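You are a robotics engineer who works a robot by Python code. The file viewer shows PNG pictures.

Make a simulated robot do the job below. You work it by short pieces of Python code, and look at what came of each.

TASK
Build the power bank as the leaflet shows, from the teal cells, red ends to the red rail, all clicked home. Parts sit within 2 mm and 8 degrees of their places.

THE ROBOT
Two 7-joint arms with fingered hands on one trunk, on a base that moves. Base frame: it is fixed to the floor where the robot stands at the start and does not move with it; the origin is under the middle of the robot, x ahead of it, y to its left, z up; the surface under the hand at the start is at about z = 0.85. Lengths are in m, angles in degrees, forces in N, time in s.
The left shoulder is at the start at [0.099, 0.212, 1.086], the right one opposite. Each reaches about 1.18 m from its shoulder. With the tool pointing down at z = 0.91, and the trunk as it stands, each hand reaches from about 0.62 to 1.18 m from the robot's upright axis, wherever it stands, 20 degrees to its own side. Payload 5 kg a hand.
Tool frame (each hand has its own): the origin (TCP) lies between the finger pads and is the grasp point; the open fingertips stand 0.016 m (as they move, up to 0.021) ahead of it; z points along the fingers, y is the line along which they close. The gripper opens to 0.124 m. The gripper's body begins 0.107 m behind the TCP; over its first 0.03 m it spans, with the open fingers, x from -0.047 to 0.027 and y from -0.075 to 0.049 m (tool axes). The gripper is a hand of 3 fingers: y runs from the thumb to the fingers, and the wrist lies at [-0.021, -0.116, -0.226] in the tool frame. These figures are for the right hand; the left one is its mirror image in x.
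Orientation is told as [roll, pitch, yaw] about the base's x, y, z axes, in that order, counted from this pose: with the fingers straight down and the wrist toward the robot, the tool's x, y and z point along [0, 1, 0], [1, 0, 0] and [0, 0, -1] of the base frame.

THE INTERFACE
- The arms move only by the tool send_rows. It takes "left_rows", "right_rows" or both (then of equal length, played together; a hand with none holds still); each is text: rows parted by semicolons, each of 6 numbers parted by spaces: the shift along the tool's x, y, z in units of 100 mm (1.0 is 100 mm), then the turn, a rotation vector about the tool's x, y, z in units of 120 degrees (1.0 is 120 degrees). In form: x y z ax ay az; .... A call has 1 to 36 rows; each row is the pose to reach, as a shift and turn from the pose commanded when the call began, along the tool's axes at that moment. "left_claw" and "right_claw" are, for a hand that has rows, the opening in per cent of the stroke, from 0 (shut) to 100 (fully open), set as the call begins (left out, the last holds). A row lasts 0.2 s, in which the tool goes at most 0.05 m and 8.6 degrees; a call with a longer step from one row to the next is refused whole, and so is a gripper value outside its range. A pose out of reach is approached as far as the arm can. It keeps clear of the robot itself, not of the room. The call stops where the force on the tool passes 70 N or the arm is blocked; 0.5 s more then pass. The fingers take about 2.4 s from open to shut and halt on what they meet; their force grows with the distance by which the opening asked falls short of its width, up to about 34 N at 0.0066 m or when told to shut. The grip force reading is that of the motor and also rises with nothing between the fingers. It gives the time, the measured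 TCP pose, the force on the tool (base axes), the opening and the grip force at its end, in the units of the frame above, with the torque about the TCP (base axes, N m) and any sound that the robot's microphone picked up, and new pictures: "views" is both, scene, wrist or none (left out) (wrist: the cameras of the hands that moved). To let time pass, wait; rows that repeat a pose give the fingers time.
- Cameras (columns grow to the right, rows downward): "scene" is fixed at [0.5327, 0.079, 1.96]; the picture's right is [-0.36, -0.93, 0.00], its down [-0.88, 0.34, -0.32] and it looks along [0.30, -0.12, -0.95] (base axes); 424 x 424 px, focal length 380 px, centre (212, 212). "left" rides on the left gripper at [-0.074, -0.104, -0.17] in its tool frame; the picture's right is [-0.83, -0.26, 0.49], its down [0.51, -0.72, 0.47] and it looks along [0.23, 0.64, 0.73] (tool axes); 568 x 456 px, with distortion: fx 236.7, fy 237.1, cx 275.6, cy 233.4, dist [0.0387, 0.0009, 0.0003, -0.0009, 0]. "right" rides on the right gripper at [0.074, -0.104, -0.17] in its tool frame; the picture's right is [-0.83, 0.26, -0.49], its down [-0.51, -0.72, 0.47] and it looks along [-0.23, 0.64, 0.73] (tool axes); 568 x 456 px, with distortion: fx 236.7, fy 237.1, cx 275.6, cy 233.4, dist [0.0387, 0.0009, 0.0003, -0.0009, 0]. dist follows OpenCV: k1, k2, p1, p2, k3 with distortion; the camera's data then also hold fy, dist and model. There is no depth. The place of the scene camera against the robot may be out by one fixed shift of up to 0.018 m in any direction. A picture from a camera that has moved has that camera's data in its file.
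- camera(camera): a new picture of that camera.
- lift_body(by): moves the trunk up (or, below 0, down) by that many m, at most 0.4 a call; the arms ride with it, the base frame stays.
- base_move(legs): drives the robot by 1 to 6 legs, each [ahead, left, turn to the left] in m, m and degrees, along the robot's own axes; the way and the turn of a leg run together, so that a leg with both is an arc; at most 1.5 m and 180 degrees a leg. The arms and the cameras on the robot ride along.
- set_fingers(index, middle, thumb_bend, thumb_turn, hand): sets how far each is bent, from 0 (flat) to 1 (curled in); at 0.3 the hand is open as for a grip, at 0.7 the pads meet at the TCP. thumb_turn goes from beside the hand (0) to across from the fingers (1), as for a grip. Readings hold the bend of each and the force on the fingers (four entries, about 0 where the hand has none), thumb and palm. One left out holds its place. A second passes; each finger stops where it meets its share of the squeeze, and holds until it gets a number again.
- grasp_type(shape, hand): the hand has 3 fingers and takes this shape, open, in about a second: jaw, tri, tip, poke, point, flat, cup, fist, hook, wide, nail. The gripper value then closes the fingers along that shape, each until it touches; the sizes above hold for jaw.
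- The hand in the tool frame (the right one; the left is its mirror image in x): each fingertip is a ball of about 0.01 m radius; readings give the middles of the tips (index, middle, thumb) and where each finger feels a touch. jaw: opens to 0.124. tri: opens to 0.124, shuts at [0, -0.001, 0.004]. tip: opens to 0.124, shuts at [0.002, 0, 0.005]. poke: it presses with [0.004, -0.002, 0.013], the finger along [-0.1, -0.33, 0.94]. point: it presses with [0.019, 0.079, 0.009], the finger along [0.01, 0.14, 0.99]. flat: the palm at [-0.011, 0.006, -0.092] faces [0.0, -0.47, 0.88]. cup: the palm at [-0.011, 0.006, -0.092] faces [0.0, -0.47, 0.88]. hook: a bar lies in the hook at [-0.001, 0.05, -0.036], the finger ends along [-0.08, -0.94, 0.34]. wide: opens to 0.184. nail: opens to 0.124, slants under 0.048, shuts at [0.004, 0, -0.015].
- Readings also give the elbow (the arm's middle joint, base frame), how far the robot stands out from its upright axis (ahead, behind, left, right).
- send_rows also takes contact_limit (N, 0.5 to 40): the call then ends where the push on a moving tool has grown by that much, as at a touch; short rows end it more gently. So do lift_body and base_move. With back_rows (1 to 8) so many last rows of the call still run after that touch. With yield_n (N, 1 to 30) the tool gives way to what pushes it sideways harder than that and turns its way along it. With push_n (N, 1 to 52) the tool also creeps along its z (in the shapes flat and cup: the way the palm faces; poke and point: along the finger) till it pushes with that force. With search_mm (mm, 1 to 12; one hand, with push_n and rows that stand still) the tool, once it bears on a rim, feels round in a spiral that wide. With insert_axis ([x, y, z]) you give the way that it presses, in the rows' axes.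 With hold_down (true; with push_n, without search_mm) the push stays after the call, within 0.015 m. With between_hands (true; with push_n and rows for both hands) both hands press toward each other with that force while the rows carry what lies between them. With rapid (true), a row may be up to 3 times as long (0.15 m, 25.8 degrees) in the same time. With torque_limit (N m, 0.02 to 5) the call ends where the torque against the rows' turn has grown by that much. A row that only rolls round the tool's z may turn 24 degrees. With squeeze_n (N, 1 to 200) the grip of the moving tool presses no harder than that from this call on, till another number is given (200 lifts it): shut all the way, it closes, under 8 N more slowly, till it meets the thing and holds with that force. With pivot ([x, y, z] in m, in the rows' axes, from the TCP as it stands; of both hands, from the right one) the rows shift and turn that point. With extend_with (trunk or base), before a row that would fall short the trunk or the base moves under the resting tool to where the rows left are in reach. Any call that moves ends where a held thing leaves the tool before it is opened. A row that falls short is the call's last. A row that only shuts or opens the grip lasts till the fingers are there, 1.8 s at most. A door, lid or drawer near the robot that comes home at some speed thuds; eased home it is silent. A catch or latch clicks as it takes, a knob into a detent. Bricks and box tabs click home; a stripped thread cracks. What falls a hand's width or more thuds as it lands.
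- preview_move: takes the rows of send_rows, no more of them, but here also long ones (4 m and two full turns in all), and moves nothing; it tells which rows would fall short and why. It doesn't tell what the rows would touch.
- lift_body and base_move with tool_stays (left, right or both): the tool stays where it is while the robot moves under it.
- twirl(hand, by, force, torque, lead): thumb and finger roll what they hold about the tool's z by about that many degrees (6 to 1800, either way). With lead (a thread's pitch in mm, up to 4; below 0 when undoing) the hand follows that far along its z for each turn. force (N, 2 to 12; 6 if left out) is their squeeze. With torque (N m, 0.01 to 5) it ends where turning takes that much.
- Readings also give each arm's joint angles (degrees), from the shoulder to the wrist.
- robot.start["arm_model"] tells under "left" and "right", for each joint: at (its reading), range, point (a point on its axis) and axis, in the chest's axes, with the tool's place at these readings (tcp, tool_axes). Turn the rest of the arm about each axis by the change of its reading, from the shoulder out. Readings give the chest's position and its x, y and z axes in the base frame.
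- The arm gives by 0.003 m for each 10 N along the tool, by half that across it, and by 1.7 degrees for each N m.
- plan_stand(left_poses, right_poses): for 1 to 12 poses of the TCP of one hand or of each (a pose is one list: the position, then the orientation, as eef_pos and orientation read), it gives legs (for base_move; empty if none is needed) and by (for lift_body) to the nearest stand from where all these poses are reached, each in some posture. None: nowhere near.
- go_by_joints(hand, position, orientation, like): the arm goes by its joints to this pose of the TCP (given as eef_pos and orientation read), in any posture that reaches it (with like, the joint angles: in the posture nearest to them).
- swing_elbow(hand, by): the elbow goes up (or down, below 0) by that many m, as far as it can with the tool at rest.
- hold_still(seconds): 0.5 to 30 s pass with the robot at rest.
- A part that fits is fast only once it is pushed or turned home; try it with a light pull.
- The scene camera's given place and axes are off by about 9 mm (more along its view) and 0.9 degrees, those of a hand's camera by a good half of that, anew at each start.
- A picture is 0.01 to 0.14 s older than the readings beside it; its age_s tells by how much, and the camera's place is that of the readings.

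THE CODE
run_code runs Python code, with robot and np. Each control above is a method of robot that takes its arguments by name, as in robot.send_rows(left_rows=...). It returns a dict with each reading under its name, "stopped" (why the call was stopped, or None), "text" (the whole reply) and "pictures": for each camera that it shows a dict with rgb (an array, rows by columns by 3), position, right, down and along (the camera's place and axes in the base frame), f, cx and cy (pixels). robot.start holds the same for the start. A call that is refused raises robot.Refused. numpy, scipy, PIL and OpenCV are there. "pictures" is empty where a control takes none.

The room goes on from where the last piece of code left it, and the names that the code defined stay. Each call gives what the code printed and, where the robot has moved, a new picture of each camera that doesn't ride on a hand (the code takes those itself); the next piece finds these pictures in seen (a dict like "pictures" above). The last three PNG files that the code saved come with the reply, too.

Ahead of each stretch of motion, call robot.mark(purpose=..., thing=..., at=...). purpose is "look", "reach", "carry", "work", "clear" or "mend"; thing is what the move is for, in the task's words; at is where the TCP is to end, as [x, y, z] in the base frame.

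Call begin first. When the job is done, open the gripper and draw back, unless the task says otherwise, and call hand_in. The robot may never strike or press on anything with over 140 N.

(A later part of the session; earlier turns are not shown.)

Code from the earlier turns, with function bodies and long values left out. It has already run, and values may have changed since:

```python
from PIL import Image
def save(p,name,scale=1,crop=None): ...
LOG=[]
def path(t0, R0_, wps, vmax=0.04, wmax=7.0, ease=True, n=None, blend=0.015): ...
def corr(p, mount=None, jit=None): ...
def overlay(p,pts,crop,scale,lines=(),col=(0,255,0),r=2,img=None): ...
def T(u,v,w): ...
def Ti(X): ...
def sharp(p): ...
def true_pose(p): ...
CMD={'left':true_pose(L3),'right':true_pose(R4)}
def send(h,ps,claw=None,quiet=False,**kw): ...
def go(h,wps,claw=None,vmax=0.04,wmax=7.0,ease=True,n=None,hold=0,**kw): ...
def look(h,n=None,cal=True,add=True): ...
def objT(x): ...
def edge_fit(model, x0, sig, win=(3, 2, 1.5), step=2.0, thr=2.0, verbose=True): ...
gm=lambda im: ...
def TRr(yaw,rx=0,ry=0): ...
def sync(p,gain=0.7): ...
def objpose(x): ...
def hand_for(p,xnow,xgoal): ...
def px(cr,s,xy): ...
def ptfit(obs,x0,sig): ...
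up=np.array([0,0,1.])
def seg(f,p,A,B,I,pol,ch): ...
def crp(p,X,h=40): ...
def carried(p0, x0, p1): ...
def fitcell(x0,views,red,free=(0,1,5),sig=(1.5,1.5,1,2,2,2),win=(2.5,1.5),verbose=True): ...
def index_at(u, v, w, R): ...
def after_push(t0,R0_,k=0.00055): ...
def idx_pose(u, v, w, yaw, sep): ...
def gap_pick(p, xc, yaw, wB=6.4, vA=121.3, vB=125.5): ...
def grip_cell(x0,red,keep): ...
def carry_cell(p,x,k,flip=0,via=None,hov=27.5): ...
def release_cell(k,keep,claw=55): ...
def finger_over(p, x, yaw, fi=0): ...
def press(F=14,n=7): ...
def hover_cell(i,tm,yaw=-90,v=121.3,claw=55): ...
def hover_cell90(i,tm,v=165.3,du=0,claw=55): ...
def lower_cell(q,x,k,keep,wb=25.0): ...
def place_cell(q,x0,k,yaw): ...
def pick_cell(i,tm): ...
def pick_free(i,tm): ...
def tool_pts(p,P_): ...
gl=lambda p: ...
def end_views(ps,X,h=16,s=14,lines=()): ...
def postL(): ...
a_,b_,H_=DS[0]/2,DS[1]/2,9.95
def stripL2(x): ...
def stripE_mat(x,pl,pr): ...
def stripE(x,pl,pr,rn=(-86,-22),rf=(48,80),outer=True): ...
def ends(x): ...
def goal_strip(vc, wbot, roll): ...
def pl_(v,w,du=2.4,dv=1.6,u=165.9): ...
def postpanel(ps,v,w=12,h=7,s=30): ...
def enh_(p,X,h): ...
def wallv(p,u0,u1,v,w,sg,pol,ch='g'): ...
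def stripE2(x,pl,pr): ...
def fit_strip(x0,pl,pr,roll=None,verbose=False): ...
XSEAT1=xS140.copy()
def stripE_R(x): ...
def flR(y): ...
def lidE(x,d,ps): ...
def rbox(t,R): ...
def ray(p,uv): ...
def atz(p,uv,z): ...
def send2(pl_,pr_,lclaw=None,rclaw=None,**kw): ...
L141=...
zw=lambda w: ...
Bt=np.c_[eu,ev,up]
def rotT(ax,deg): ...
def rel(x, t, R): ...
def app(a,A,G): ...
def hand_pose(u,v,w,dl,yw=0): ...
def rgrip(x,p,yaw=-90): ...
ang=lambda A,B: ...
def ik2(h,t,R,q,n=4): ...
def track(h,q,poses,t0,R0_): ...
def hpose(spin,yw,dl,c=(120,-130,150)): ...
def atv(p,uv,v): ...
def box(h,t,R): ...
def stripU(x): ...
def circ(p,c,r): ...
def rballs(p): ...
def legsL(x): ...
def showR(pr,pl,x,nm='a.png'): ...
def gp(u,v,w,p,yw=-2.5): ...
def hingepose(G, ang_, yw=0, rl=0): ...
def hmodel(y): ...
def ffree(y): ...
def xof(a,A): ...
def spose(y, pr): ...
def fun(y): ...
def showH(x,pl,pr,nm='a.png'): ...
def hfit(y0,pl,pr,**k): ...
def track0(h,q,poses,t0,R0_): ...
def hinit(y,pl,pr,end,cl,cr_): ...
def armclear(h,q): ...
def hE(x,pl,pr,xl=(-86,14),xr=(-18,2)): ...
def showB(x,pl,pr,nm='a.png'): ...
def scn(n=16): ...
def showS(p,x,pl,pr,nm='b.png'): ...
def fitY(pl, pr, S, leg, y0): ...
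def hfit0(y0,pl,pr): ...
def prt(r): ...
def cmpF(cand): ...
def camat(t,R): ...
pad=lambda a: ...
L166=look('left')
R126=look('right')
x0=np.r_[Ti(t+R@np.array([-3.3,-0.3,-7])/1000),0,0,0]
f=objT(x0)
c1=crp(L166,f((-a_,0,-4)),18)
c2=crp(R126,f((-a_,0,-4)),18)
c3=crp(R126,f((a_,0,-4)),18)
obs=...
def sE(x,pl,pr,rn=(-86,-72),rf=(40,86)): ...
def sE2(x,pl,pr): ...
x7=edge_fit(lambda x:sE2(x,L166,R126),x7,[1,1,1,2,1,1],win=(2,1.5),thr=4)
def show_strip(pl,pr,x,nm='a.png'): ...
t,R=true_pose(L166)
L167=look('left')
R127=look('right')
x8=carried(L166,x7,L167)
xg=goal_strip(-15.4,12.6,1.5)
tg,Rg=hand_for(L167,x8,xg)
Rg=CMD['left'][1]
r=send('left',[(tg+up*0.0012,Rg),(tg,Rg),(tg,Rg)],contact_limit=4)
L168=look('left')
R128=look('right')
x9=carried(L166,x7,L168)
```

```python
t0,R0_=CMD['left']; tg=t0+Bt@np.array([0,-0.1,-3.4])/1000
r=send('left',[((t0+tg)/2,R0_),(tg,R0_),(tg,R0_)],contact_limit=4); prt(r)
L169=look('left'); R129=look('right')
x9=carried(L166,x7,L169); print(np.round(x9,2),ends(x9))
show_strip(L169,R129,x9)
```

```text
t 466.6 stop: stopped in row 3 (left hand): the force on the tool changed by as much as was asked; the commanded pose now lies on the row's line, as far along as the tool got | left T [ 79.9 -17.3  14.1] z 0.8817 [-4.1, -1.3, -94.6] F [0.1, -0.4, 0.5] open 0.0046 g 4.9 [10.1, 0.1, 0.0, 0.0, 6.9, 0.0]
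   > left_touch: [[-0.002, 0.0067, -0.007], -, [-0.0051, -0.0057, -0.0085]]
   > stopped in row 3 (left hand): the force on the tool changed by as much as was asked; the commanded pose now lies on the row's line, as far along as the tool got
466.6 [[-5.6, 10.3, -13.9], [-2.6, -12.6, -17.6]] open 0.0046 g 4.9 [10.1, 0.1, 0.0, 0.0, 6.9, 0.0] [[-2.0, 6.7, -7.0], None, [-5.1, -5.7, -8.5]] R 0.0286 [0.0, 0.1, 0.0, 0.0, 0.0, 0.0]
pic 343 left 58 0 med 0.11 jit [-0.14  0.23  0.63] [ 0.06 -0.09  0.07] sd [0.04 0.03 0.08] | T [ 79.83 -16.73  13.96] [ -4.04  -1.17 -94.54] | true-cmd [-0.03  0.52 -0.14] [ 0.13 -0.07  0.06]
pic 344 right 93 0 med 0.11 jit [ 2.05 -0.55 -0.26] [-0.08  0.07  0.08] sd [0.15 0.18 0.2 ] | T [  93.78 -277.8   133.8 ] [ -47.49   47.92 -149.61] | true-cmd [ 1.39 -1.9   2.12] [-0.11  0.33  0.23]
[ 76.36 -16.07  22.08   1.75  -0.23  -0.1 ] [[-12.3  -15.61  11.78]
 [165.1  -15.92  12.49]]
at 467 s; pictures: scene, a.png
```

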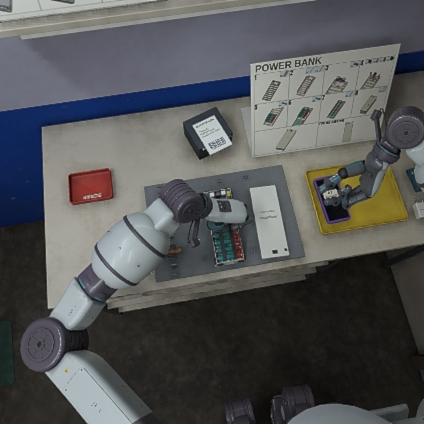

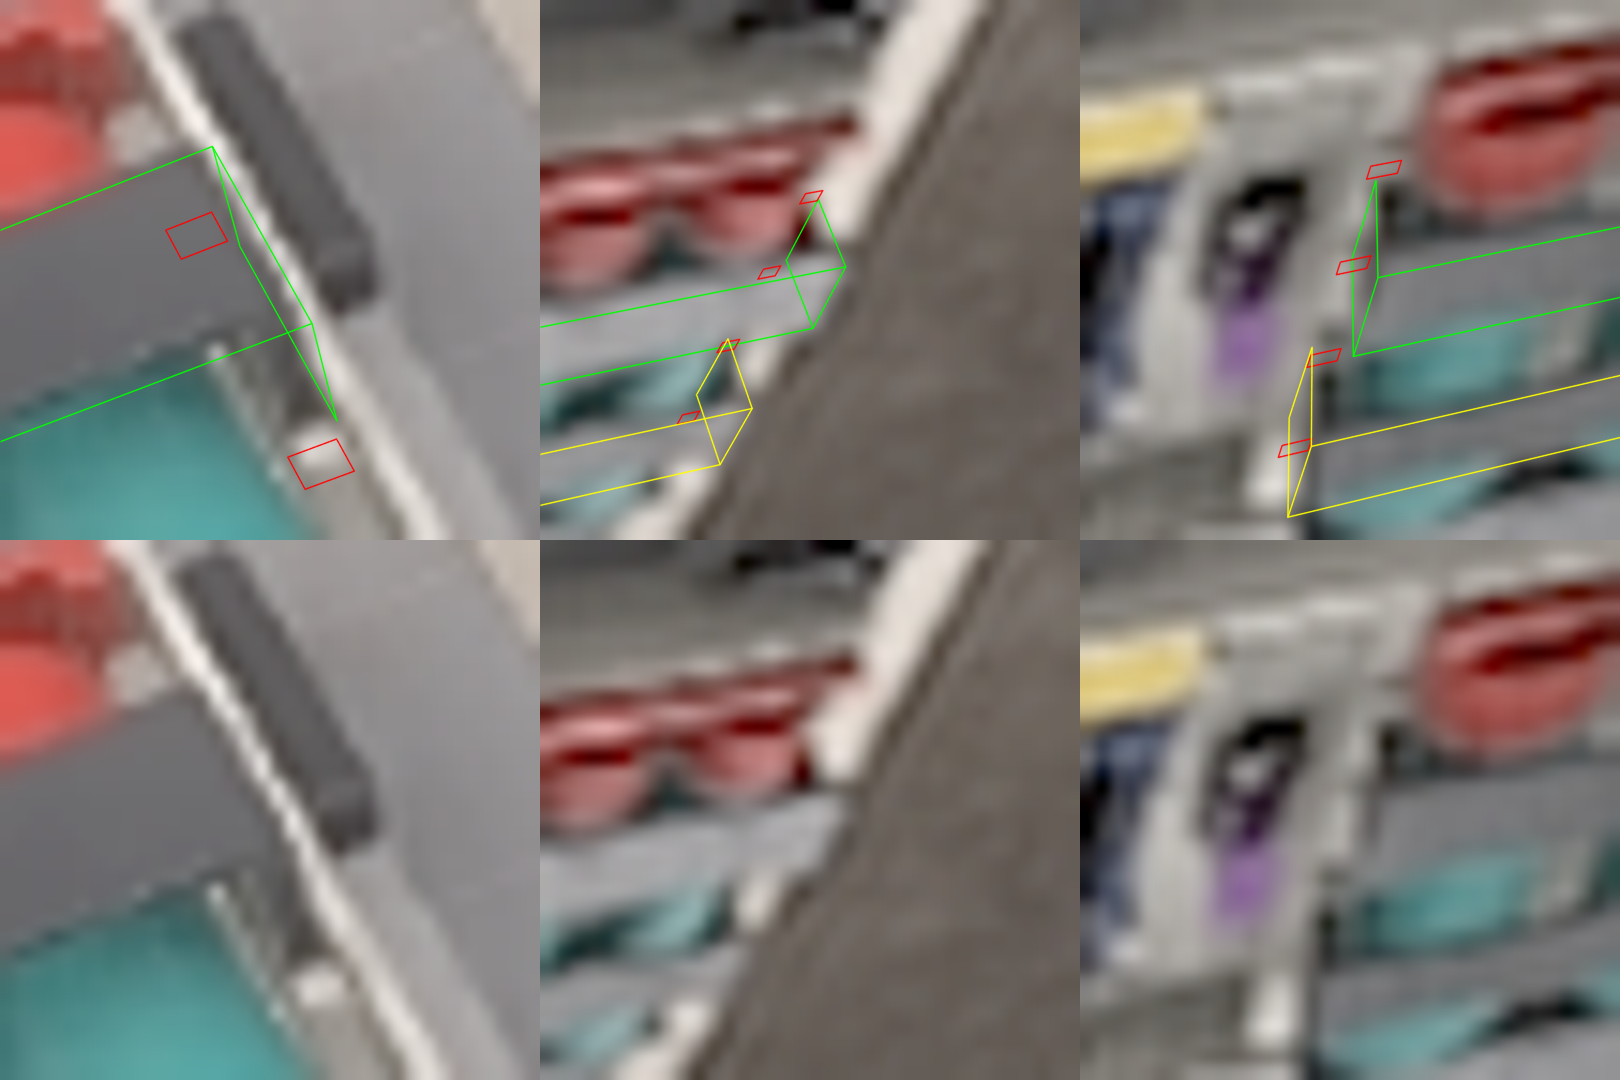

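```python
def sE3(x,pl,pr):
    f=objT(x)
    return [seg(f,pl,(-86,-b_,0),(-18,-b_,0),(0,1,0),-1,'red'),seg(f,pl,(-80,b_,-.8),(-20,b_,-.8),(0,-1,0),-1,'teal'),seg(f,pl,(-a_,-b_+1,0),(-a_,b_-1,0),(1,0,0),-1,'g'),
            seg(f,pl,(-a_+.2,b_,-H_),(-a_+2.2,b_,-H_),(0,0,1),-1,'g'),
            seg(f,pr,(-84,b_,0),(-45,b_,0),(0,-1,0),-1,'teal'),seg(f,pr,(25,b_,0),(84,b_,0),(0,-1,0),-1,'teal'),
            seg(f,pr,(-84,-b_,-1),(-45,-b_,-1),(0,1,0),1,'g'),seg(f,pr,(25,-b_,-1),(84,-b_,-1),(0,1,0),1,'g')]
for pl,pr in ((L167,R127),(L168,R128),(L169,R129)):
    xc=carried(L166,x7,pl); xf=edge_fit(lambda x:sE3(x,pl,pr),xc,[1,1,1,4,1,1],win=(2,1.5),thr=3); print('carried',np.round(xc,2),'ends',ends(xf).tolist())
Image.fromarray(np.hstack([overlay(corr(p),[],crp(p,T(-12,v,12),9),30,[],img=gm(sharp(p))) for p,v in ((L168,-9),(L169,-9),(L141,21))])).save('a.png')
```

```text
x [ 74.66 -15.85  24.9   -3.43  -0.51  -0.11] 
sd [0.1  0.15 0.11 0.76 0.11 0.16]
339:39/0.23 339:30/0.19 339:5/0.09 339:1/-0.74 340:5/0.06 340:12/0.19 340:10/0.06 340:20/0.32
carried [ 75.85 -15.52  25.25   1.71  -0.19  -0.09] ends [[-13.95, -16.28, 14.17], [163.45, -16.61, 15.76]]
x [ 76.95 -16.08  22.54  -0.46  -0.36   0.03] 
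sd [0.08 0.14 0.1  0.71 0.1  0.14]
341:39/0.11 341:30/0.13 341:6/0.03 341:1/-0.92 342:8/0.01 342:18/0.28 342:10/0.01 342:20/0.24
carried [ 76.82 -15.88  22.74   1.72  -0.22  -0.12] ends [[-11.68, -16.2, 12.02], [165.71, -16.11, 13.15]]
x [ 76.68 -16.83  22.12   3.6   -0.29   0.04] 
sd [0.08 0.14 0.11 0.74 0.11 0.15]
343:39/0.16 343:30/0.18 343:5/-0.00 343:1/-0.86 344:8/0.06 344:18/0.36 344:10/0.09 344:22/0.35
carried [ 76.36 -16.07  22.08   1.75  -0.23  -0.1 ] ends [[-11.97, -16.26, 11.74], [165.43, -16.15, 12.64]]
at 467 s; pictures: a.png
```

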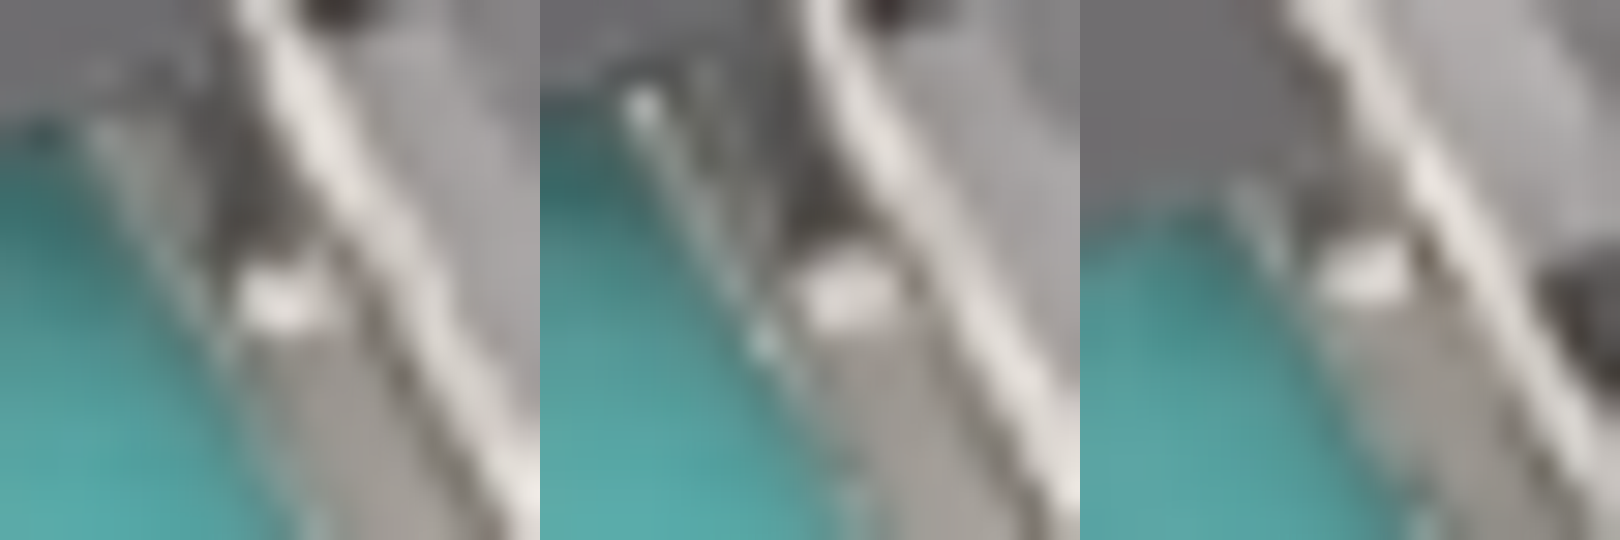

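```python
t,R=true_pose(L169); t0,R0_=CMD['left']
ta=T(80.4,-17.9,14.5); tb=T(80.4,-17.6,11.4)
r=send('left',[(ta,R0_),(ta,R0_),((ta+tb)/2,R0_),(tb,R0_),(tb,R0_)],contact_limit=4.5); prt(r)
L170=look('left'); R130=look('right')
xc=carried(L166,x7,L170); xf=edge_fit(lambda x:sE3(x,L170,R130),xc,[1,1,1,4,1,1],win=(2,1.5),thr=3); print('carried',np.round(xc,2),'ends',ends(xf).tolist())
show_strip(L170,R130,xf)
```

```text
t 467.8 stop: None | left T [ 80.5 -17.5  13.4] z 0.881 [-4.1, -1.3, -94.6] F [-0.7, 0.3, 0.9] open 0.0046 g 5.3 [9.9, 0.0, 0.0, 0.1, 7.6, 0.0]
   > left_touch: [[-0.0031, 0.0053, -0.0069], -, [-0.0059, -0.0059, -0.0091]]
467.8 [[-6.1, 10.8, -14.6], [-3.5, -13.9, -17.2]] open 0.0046 g 5.3 [9.9, 0.0, 0.0, 0.1, 7.6, 0.0] [[-3.1, 5.3, -6.9], None, [-5.9, -5.9, -9.1]] R 0.0286 [0.1, 0.0, 0.0, 0.0, 0.0, 0.1]
pic 345 left 57 0 med 0.11 jit [ 0.8   0.57 -0.06] [-0.03 -0.1   0.03] sd [0.04 0.03 0.08] | T [ 80.69 -16.95  12.71] [ -4.01  -1.22 -94.55] | true-cmd [0.29 0.65 1.31] [ 0.07 -0.1   0.06]
pic 346 right 94 0 med 0.10 jit [ 1.92 -0.65 -0.27] [-0.07  0.03  0.07] sd [0.15 0.18 0.19] | T [  93.59 -277.95  133.92] [ -47.47   47.96 -149.6 ] | true-cmd [ 1.2  -2.05  2.24] [-0.1   0.29  0.22]
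x [ 77.13 -16.79  20.94   0.83  -0.33   0.05] 
sd [0.08 0.15 0.11 0.78 0.11 0.15]
345:40/0.22 345:31/0.23 345:6/-0.02 345:1/-0.56 346:9/0.02 346:19/0.34 346:10/0.13 346:22/0.43
carried [ 77.2  -16.28  20.82   1.7   -0.27  -0.1 ] ends [[-11.52, -16.72, 10.48], [165.88, -16.57, 11.5]]
at 468 s; pictures: scene, a.png
```

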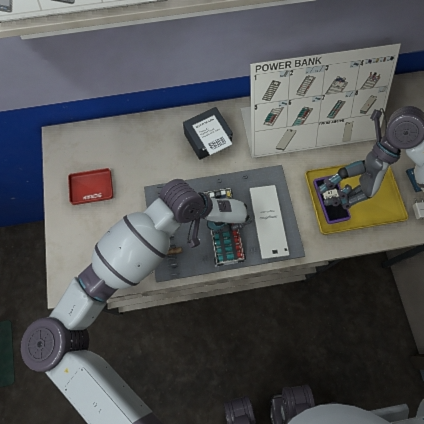

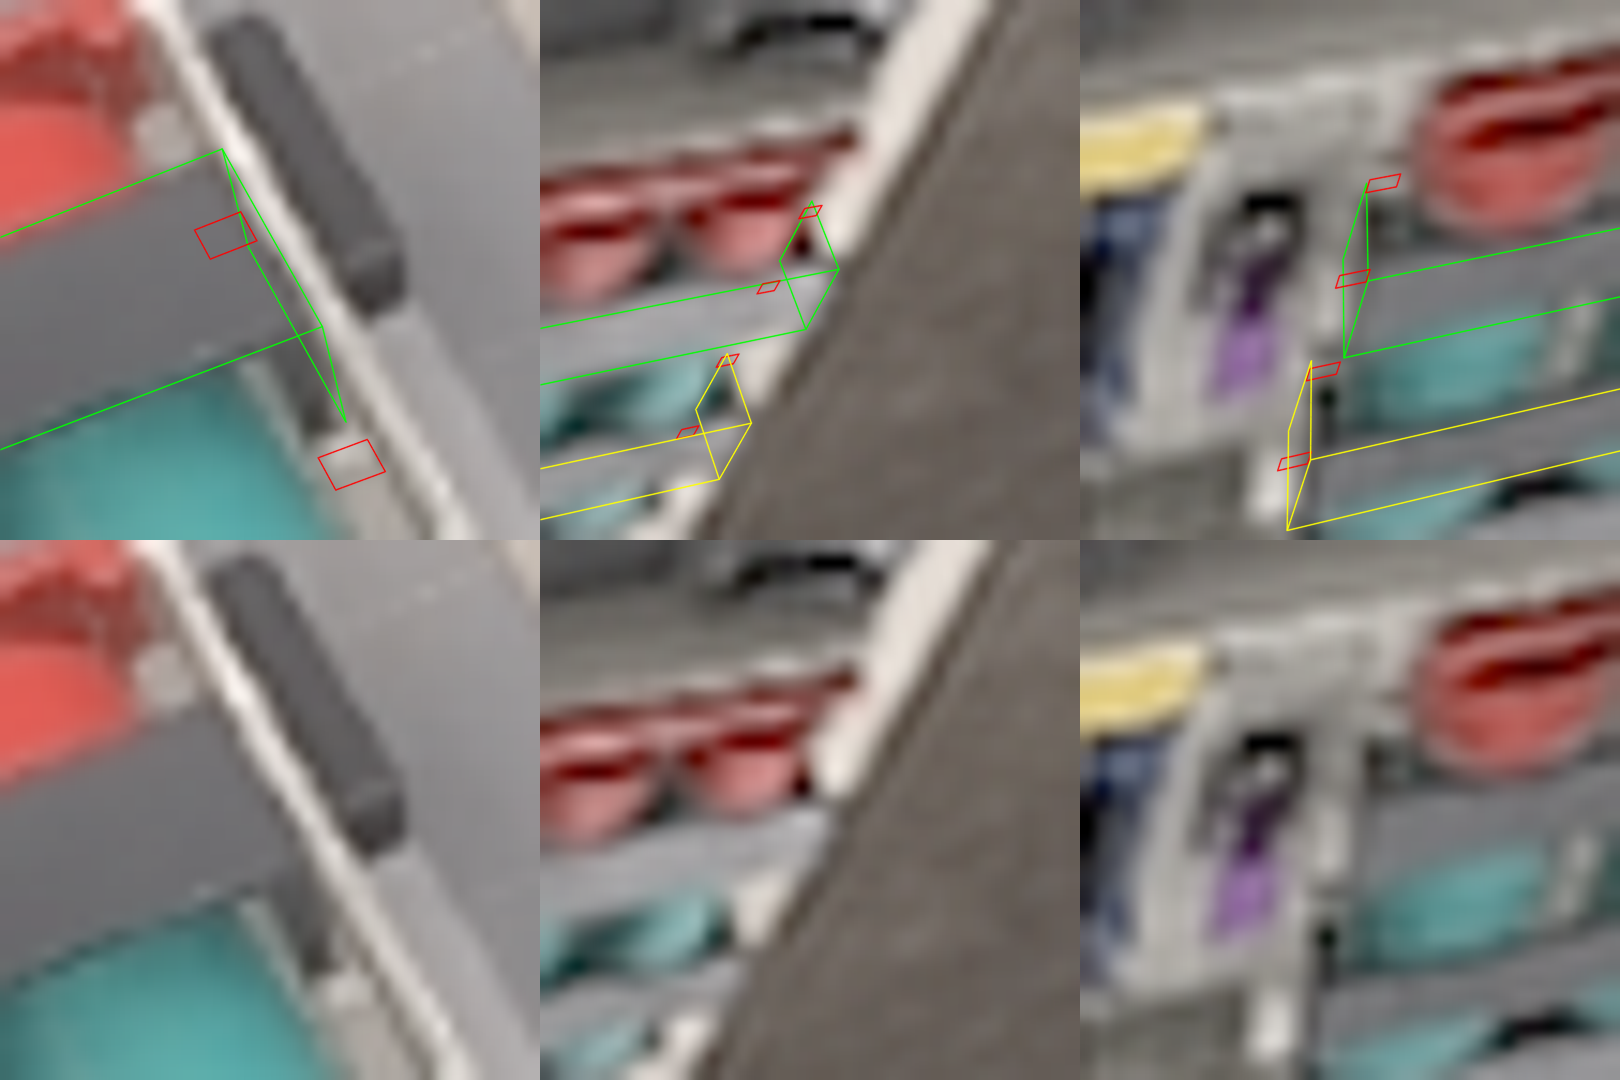

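```python
t0,R0_=CMD['left']; tg=t0+Bt@np.array([-0.3,0.1,-1.8])/1000
r=send('left',[((t0+tg)/2,R0_),(tg,R0_),(tg,R0_)],contact_limit=6); prt(r)
L171=look('left'); R131=look('right')
xc=carried(L166,x7,L171); xf=edge_fit(lambda x:sE3(x,L171,R131),xc,[1,1,1,4,1,1],win=(2,1.5),thr=3); print('carried',np.round(xc,2),'ends',ends(xf).tolist())
show_strip(L171,R131,xf)
```

```text
t 468.6 stop: None | left T [ 80.3 -17.7  12.4] z 0.88 [-4.0, -1.3, -94.6] F [0.5, 0.5, 5.4] open 0.005 g 5.1 [10.2, 0.1, 0.0, 0.0, 8.9, 0.0]
   > left_touch: [[-0.0024, 0.0047, -0.0072], -, [-0.005, -0.0074, -0.0091]]
   > heard: snap
468.6 [[-6.1, 10.8, -14.6], [-3.5, -13.9, -17.2]] open 0.005 g 5.1 [10.2, 0.1, 0.0, 0.0, 8.9, 0.0] [[-2.4, 4.7, -7.2], None, [-5.0, -7.4, -9.1]] R 0.0286 [0.1, 0.1, 0.0, 0.1, 0.1, 0.0]
pic 347 left 57 0 med 0.10 jit [0.49 0.93 0.55] [0.07 0.01 0.05] sd [0.04 0.03 0.08] | T [ 80.52 -17.09  11.95] [ -4.02  -1.24 -94.54] | true-cmd [0.42 0.41 2.35] [ 0.05 -0.08  0.07]
pic 348 right 92 0 med 0.11 jit [ 2.2 -0.4 -0.4] [-0.03  0.11  0.06] sd [0.15 0.17 0.2 ] | T [  93.58 -277.69  133.89] [ -47.57   47.91 -149.68] | true-cmd [ 1.19 -1.79  2.21] [-0.07  0.37  0.22]
x [ 77.14 -16.66  20.55  -1.15  -0.19   0.03] 
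sd [0.08 0.15 0.11 0.8  0.11 0.15]
347:40/0.21 347:31/0.23 347:6/0.01 347:1/-0.60 348:9/0.11 348:20/0.41 348:10/0.12 348:22/0.47
carried [ 77.04 -16.42  20.06   1.68  -0.25  -0.09] ends [[-11.53, -16.91, 10.3], [165.87, -16.81, 10.9]]
at 469 s; pictures: scene, a.png
```

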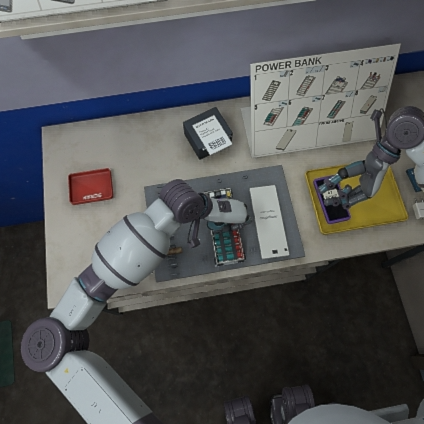

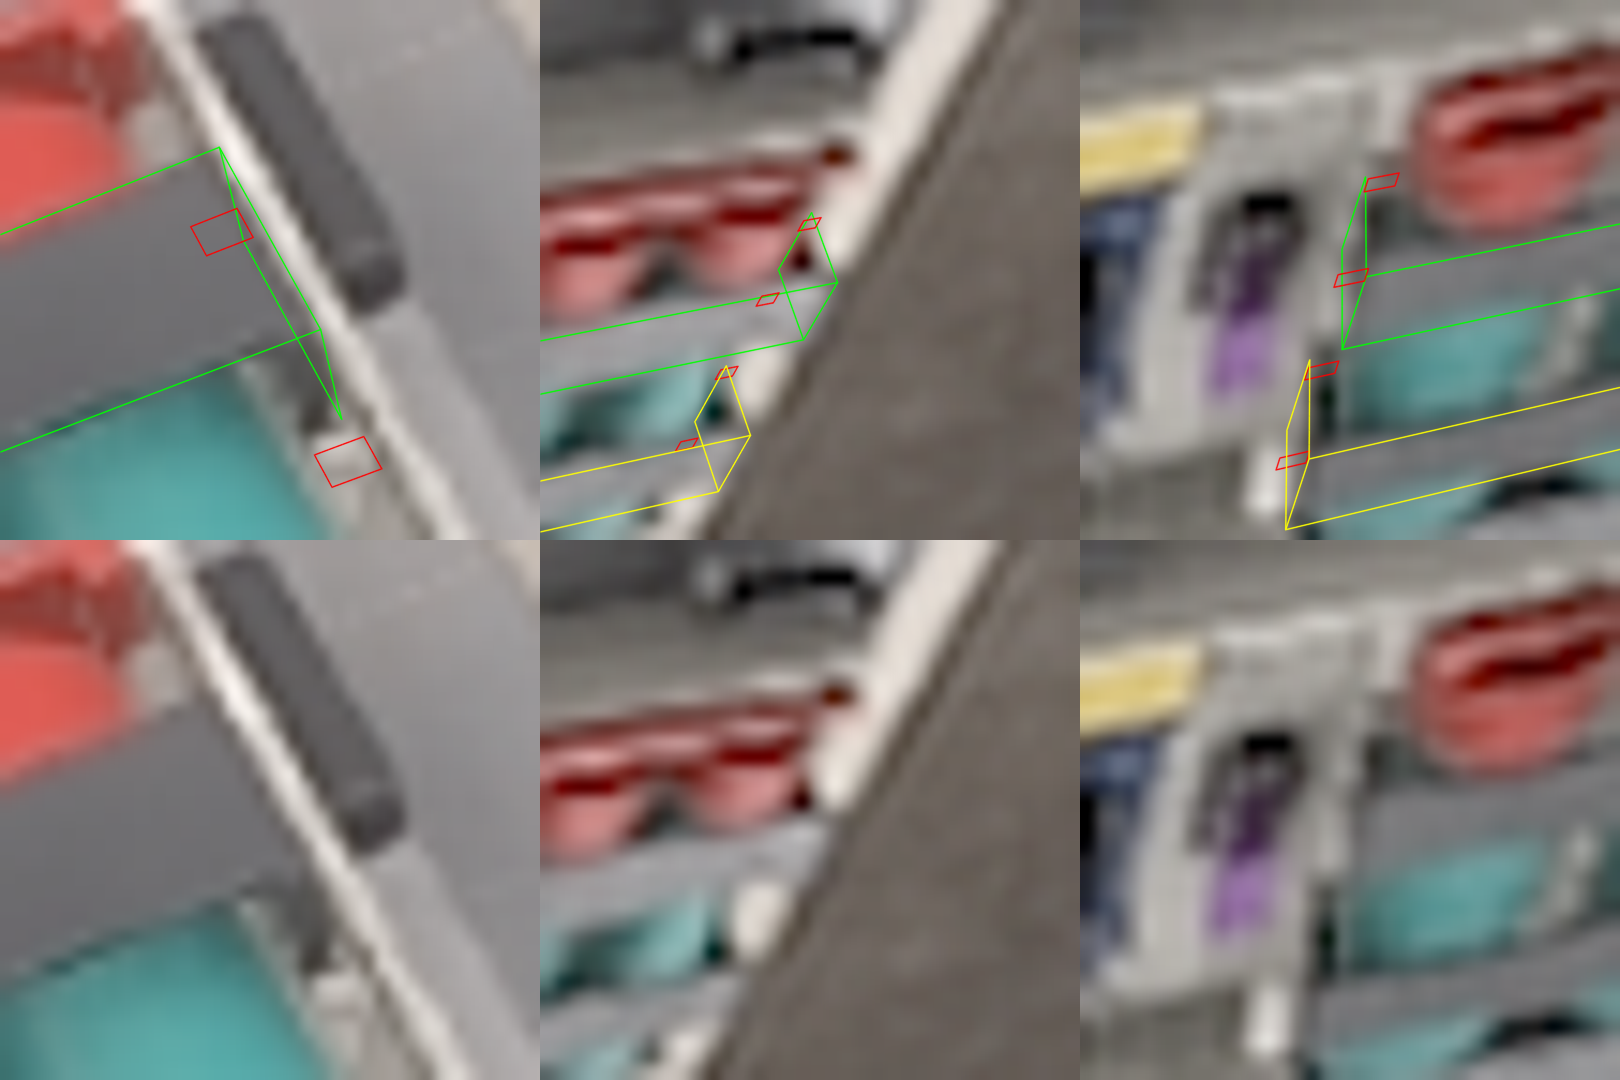

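```python
t,R=true_pose(L171); R0_=CMD['left'][1]; ta=T(80.4,-17.3,11.8)
robot.mark(purpose='clear',thing='right strip',at=[float(a) for a in ta+up*0.05])
ps=[(ta,R0_)]*4+path(ta,R0_,[(ta+up*0.007,R0_,0.004),(T(84,-25,60),TRr(-90),0.018)],0.04,7,True,None)
r=send('left',ps,claw=17)
L172=look('left'); R132=look('right'); save(L172,'b.png',2)
def sE4(x,pl):
    f=objT(x)
    return [seg(f,pl,(-86,-b_,0),(-5,-b_,0),(0,1,0),-1,'teal'),seg(f,pl,(-84,b_,-.8),(-5,b_,-.8),(0,-1,0),-1,'teal'),seg(f,pl,(-a_,-b_+1,0),(-a_,b_-1,0),(1,0,0),-1,'g')]
for v in (14.5,-16):
    y=edge_fit(lambda y:sE4(np.r_[y[0],y[1],19.9,0,0,y[2]],L172),[76.8,v,0],[1,1,1],win=(2,1.5),thr=4)
XSEAT2=np.r_[y[0],y[1],19.9,0,0,y[2]]
show_strip(L172,R132,XSEAT2)
```

```text
t 470.9 stop: None | left T [ 84.1 -24.2  57.9] z 0.9255 [0.3, 0.2, -100.3] F [-0.3, 0.5, -1.2] open 0.0232 g 0.2 [0.0, 0.0, 0.1, 0.1, 0.1, 0.0]
   > heard: pop
pic 349 left 67 0 med 0.11 jit [0.16 0.58 0.72] [-0.02  0.01  0.01] sd [0.07 0.08 0.09] | T [ 84.17 -23.8   59.04] [   0.24    0.15 -100.26] | true-cmd [ 0.17  1.2  -0.96] [ 0.11 -0.26  0.16]
pic 350 right 97 0 med 0.12 jit [ 2.12 -0.61 -0.37] [-0.03  0.1   0.09] sd [0.15 0.18 0.19] | T [  93.86 -277.86  133.79] [ -47.57   47.92 -149.65] | true-cmd [ 1.47 -1.96  2.11] [-0.06  0.36  0.25]
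x [76.78 14.54 -0.12] 
sd [0.07 0.12 0.13]
349:44/-0.18 349:42/-0.19 349:7/0.02
x [ 76.77 -15.77  -0.2 ] 
sd [0.09 0.18 0.2 ]
- 349:38/0.01 349:5/0.01
at 471 s; pictures: scene, b.png, a.png
```

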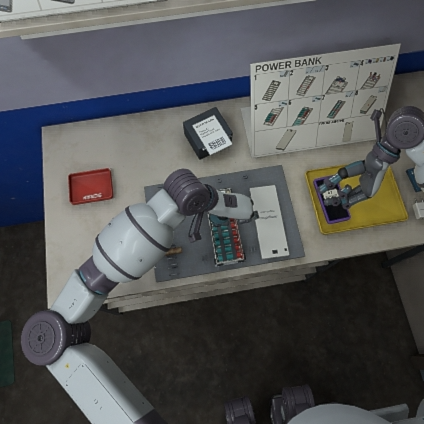

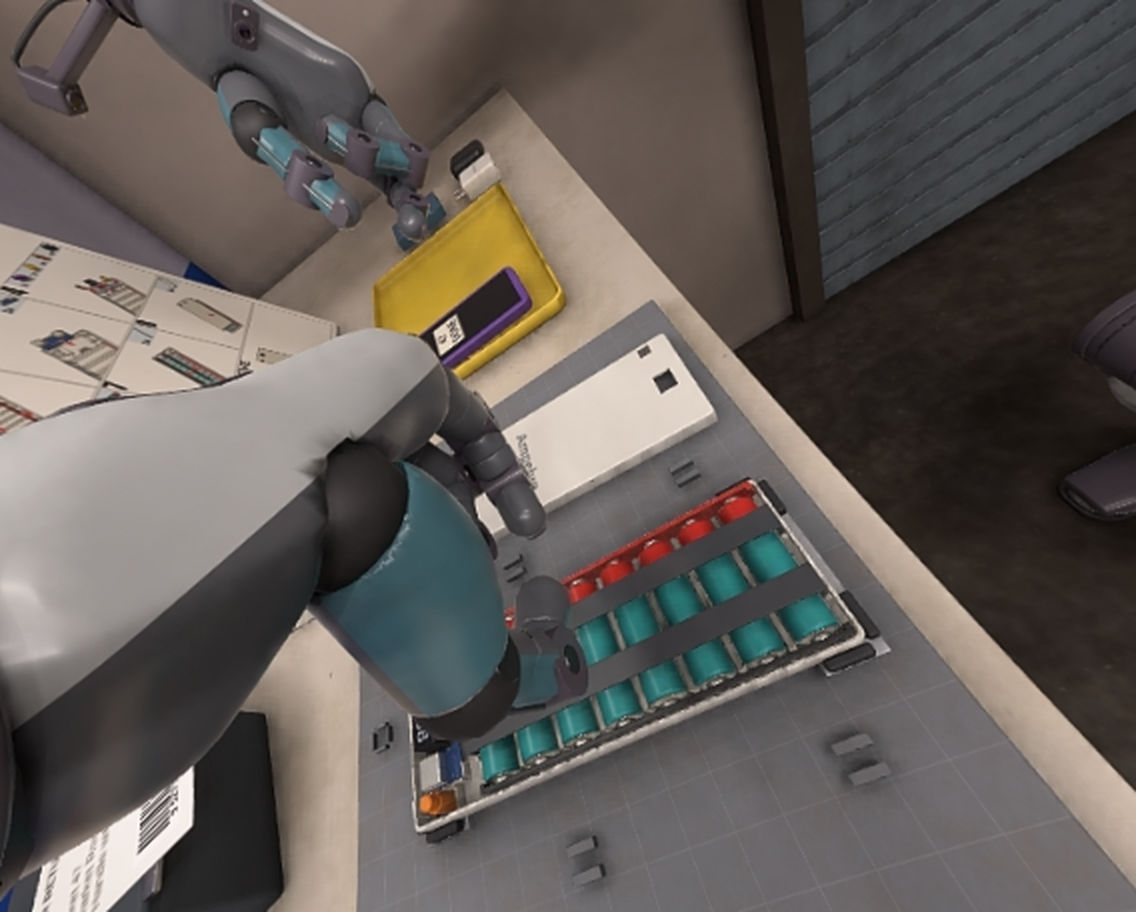

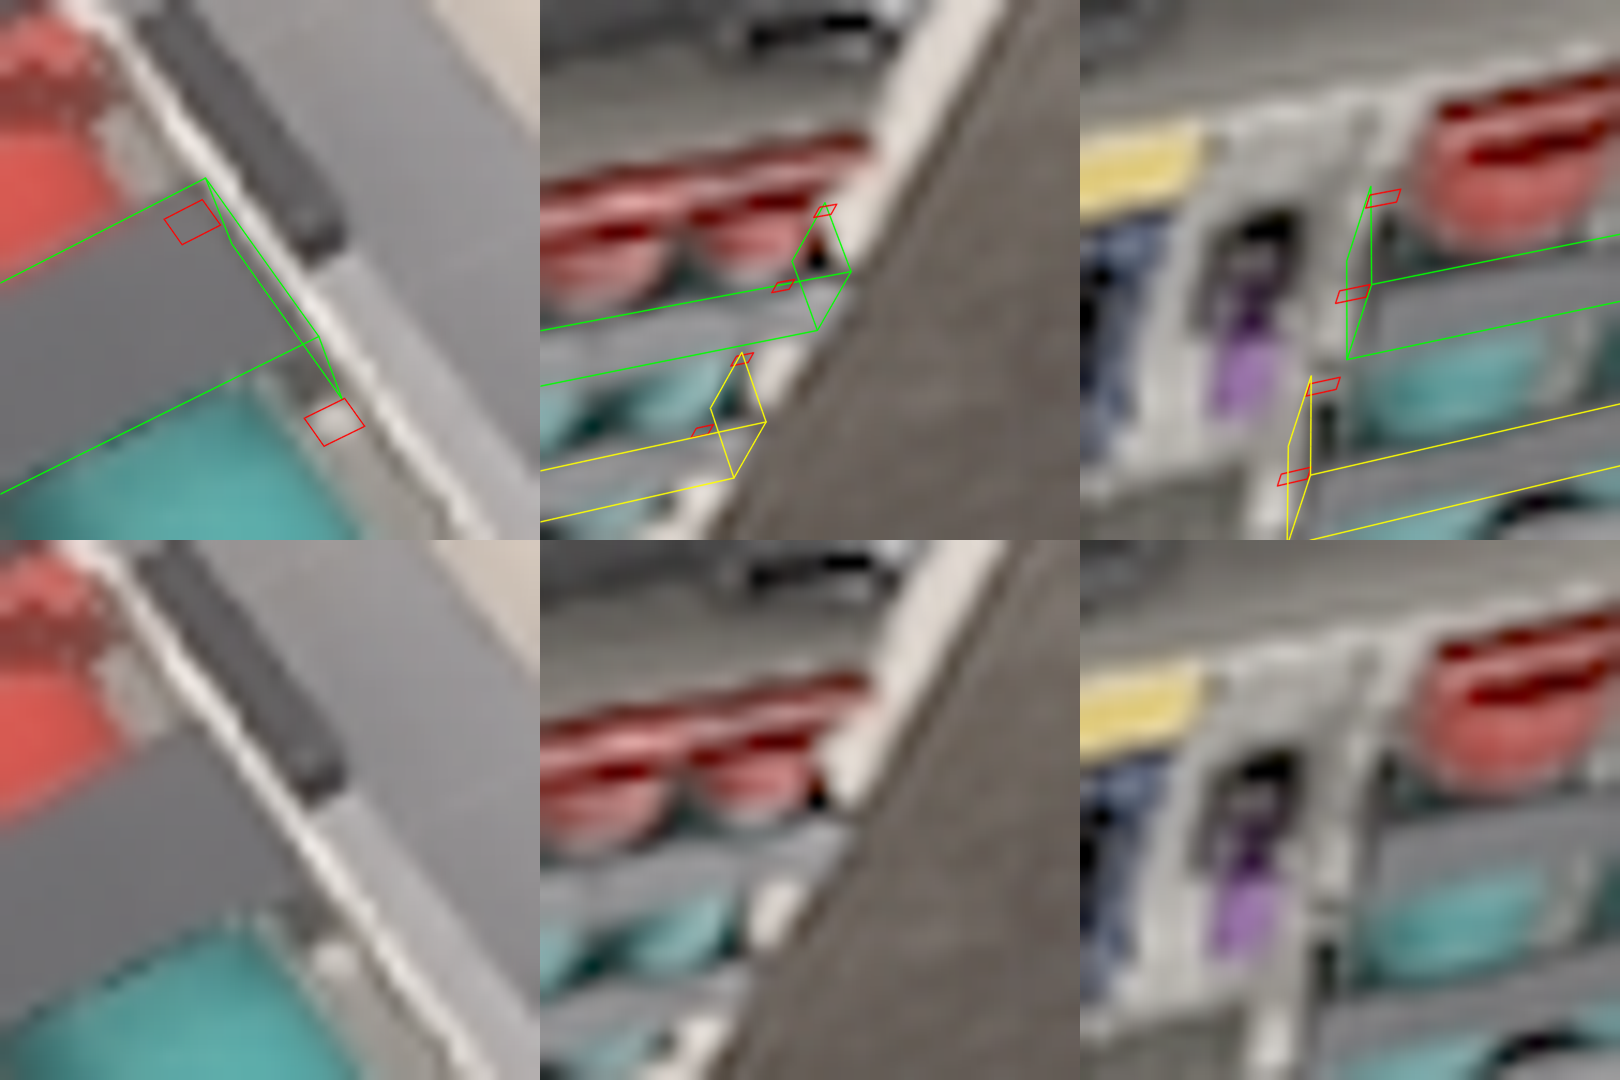

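```python
k=0
for r_ in LOG:
    tc=r_.get('left_touch')
    if r_.get('left_shape') in ('jaw','tip','tri') and r_['left_opening']>0.02 and (tc and tc[0] is not None and tc[2] is not None or 'left the tool' in str(r_.get('stopped'))) and r_['left_gripper_force']>1:
        tp=np.array(r_['left_fingertips'])*1000
        print(r_['time_s'],r_['left_shape'],'w',round(Ti(r_['left_eef_pos'])[2],1),'o',r_['left_opening'],'g',r_['left_gripper_force'],[r_['left_finger forces'][i] for i in (0,1,4)],'tipz',np.round(tp[:,2],1),'rel',[None if a is None else np.round(np.array(a)*1000-tp[i],1)[1:].tolist() for i,a in enumerate(tc or [])],str(r_.get('stopped'))[:40]); k+=1
        if k>45: break
print([ (r_['time_s'],r_['left_shape']) for r_ in LOG if 'left the tool' in str(r_.get('stopped'))])
```

```text
85.0 tip w 9.5 o 0.0425 g 5.1 [4.5, 0.0, 4.4] tipz [  4.8 -65.    4.1] rel [[-6.6, 4.9], None, [7.2, 4.8]] None
86.2 tip w 18.8 o 0.033 g 7.2 [3.9, 0.0, 4.8] tipz [  5.  -68.7   3.8] rel [[-7.3, 4.7], None, [-1.8, 12.6]] None
257.2 tip w 11.1 o 0.0602 g 8.9 [8.1, 0.0, 8.2] tipz [  4.3 -68.3   3.9] rel [[-7.2, 0.5], None, [8.1, -0.3]] None
259.7 tip w 40.7 o 0.0602 g 9.0 [8.1, 0.0, 8.1] tipz [  4.3 -70.5   3.9] rel [[-7.2, 1.0], None, [8.2, -0.8]] None
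261.0 tip w 29.3 o 0.0602 g 8.8 [8.7, 0.0, 8.6] tipz [  4.3 -70.5   3.9] rel [[-6.0, 0.4], None, [8.6, 0.0]] None
271.3 tip w 13.2 o 0.0592 g 9.1 [8.8, 0.0, 8.6] tipz [  5.5 -68.    3.5] rel [[-7.2, -0.7], None, [7.2, 0.2]] None
274.0 tip w 38.7 o 0.0592 g 9.0 [8.7, 0.0, 8.7] tipz [  5.5 -70.8   3.5] rel [[-6.8, -0.3], None, [7.5, 0.9]] None
275.1 tip w 30.4 o 0.0592 g 9.4 [8.8, 0.1, 8.6] tipz [  5.5 -70.8   3.5] rel [[-7.6, 0.5], None, [7.7, 0.7]] None
284.9 tip w 10.9 o 0.0598 g 9.0 [8.1, 0.1, 8.0] tipz [  4.6 -65.1   4.2] rel [[-7.6, 0.6], None, [8.4, 0.0]] None
290.8 tip w 39.2 o 0.0597 g 9.1 [8.0, 0.0, 8.0] tipz [  4.6 -71.7   4.2] rel [[-6.8, 0.5], None, [8.7, -0.2]] None
292.0 tip w 35.4 o 0.0593 g 9.3 [8.4, 0.1, 8.4] tipz [  4.6 -71.7   4.2] rel [[-6.9, 0.2], None, [8.6, -0.8]] stopped in row 4 (left hand): the force 
301.9 tip w 12.1 o 0.0599 g 9.0 [8.0, 0.0, 8.1] tipz [  5.1 -67.1   3.5] rel [[-7.1, -0.6], None, [9.8, 0.5]] None
307.8 tip w 38.1 o 0.0596 g 9.7 [8.1, 0.0, 8.2] tipz [  5.1 -71.4   3.5] rel [[-6.9, -0.2], None, [9.3, 0.1]] None
309.1 tip w 28.8 o 0.0596 g 9.1 [8.3, 0.1, 8.3] tipz [  5.1 -71.4   4.2] rel [[-6.8, 0.2], None, [7.8, -0.1]] None
319.6 tip w 11.1 o 0.0598 g 9.0 [8.2, 0.1, 8.2] tipz [  4.6 -68.1   4.2] rel [[-7.2, 1.1], None, [9.9, -0.1]] None
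322.3 tip w 37.4 o 0.0599 g 9.6 [8.3, 0.0, 8.3] tipz [  4.6 -71.    4.2] rel [[-6.8, 0.7], None, [9.8, -1.1]] None
323.4 tip w 29.8 o 0.0599 g 9.0 [8.5, 0.0, 8.3] tipz [  4.6 -71.    4.2] rel [[-7.3, 0.8], None, [9.6, 0.0]] None
333.3 tip w 12.4 o 0.0595 g 8.5 [8.5, 0.0, 8.4] tipz [  4.9 -65.1   3. ] rel [[-6.6, 0.7], None, [7.6, 0.9]] None
335.9 tip w 36.3 o 0.0593 g 9.1 [8.6, 0.1, 8.5] tipz [  4.9 -71.4   3. ] rel [[-6.7, -0.7], None, [7.2, 1.5]] None
337.1 tip w 29.8 o 0.0593 g 8.5 [8.5, 0.0, 8.5] tipz [  4.9 -71.4   3. ] rel [[-6.5, -1.0], None, [8.0, 0.7]] None
347.2 tip w 11.2 o 0.0598 g 9.1 [7.9, 0.0, 8.0] tipz [  5.6 -68.9   4.1] rel [[-7.5, 0.0], None, [8.2, 0.7]] None
349.8 tip w 37.2 o 0.0598 g 8.7 [8.0, 0.0, 8.0] tipz [  5.6 -70.8   4.1] rel [[-7.4, -1.6], None, [7.9, -0.5]] None
351.0 tip w 31.0 o 0.0598 g 9.1 [7.9, 0.1, 8.0] tipz [  5.6 -70.8   4.1] rel [[-6.9, -0.6], None, [8.2, -0.5]] None
360.8 tip w 9.2 o 0.0597 g 9.3 [8.4, 0.0, 8.2] tipz [  5.  -66.5   3.8] rel [[-7.4, -0.6], None, [9.4, -0.4]] None
366.7 tip w 37.4 o 0.0593 g 9.1 [8.2, 0.0, 8.2] tipz [  5.  -69.6   4.3] rel [[-6.8, 0.2], None, [8.1, 0.2]] None
367.8 tip w 28.7 o 0.0593 g 9.5 [8.3, 0.1, 8.9] tipz [  5.  -69.6   4.3] rel [[-6.8, 0.4], None, [6.9, 0.7]] None
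[(89.2, 'tip'), (399.7, 'nail')]
at 471 s; pictures: none, as the robot has not moved
```

```python
def sE5(x,pl,pr,second):
    f=objT(x)
    E=[seg(f,pl,(-86,-b_,0),(-5,-b_,0),(0,1,0),-1,'red' if second else 'teal'),seg(f,pl,(-84,b_,-.8),(-5,b_,-.8),(0,-1,0),-1,'teal'),seg(f,pl,(-a_,-b_+1,0),(-a_,b_-1,0),(1,0,0),-1,'g'),
       seg(f,pr,(-84,b_,0),(84,b_,0),(0,-1,0),-1,'teal')]
    return E
for v,sec in ((14.5,0),(-15.8,1)):
    y=edge_fit(lambda y:sE5(np.r_[y[:3],0,y[3:]],L172,R132,sec),[76.8,v,19.9,0,0],[1,1,1,1,1],win=(2,1.5),thr=3)
    print(ends(np.r_[y[:3],0,y[3:]]).tolist())
print([(r_['time_s'],l) for r_ in LOG for l in r_['text'].split('\n') if l.startswith('heard')])
save(gm(sharp(R132)),'a.png',9,crop=(80,315,255,400)); save(gm(sharp(R126)),'b.png',9,crop=(80,315,255,400))
```

```text
x [76.65 14.26 18.92 -0.18 -0.06] 
sd [0.08 0.12 0.15 0.17 0.13]
349:43/-0.21 349:43/-0.23 349:7/0.01 350:36/0.05
[[-12.01, 14.35, 8.7], [165.39, 14.17, 9.24]]
x [ 76.87 -15.44  20.96  -0.04  -0.16] 
sd [0.1  0.13 0.16 0.19 0.14]
349:44/-0.14 349:39/-0.13 349:5/0.01 350:50/-0.02
[[-11.82, -15.2, 10.95], [165.58, -15.68, 11.07]]
[(110.8, 'heard: snap'), (266.0, 'heard: snap'), (279.7, 'heard: snap'), (296.6, 'heard: snap'), (314.2, 'heard: snap'), (328.2, 'heard: snap'), (341.7, 'heard: snap'), (355.8, 'heard: snap'), (372.8, 'heard: snap'), (390.5, 'heard: snap'), (468.6, 'heard: snap'), (470.9, 'heard: pop')]
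at 471 s; pictures: a.png, b.png
```

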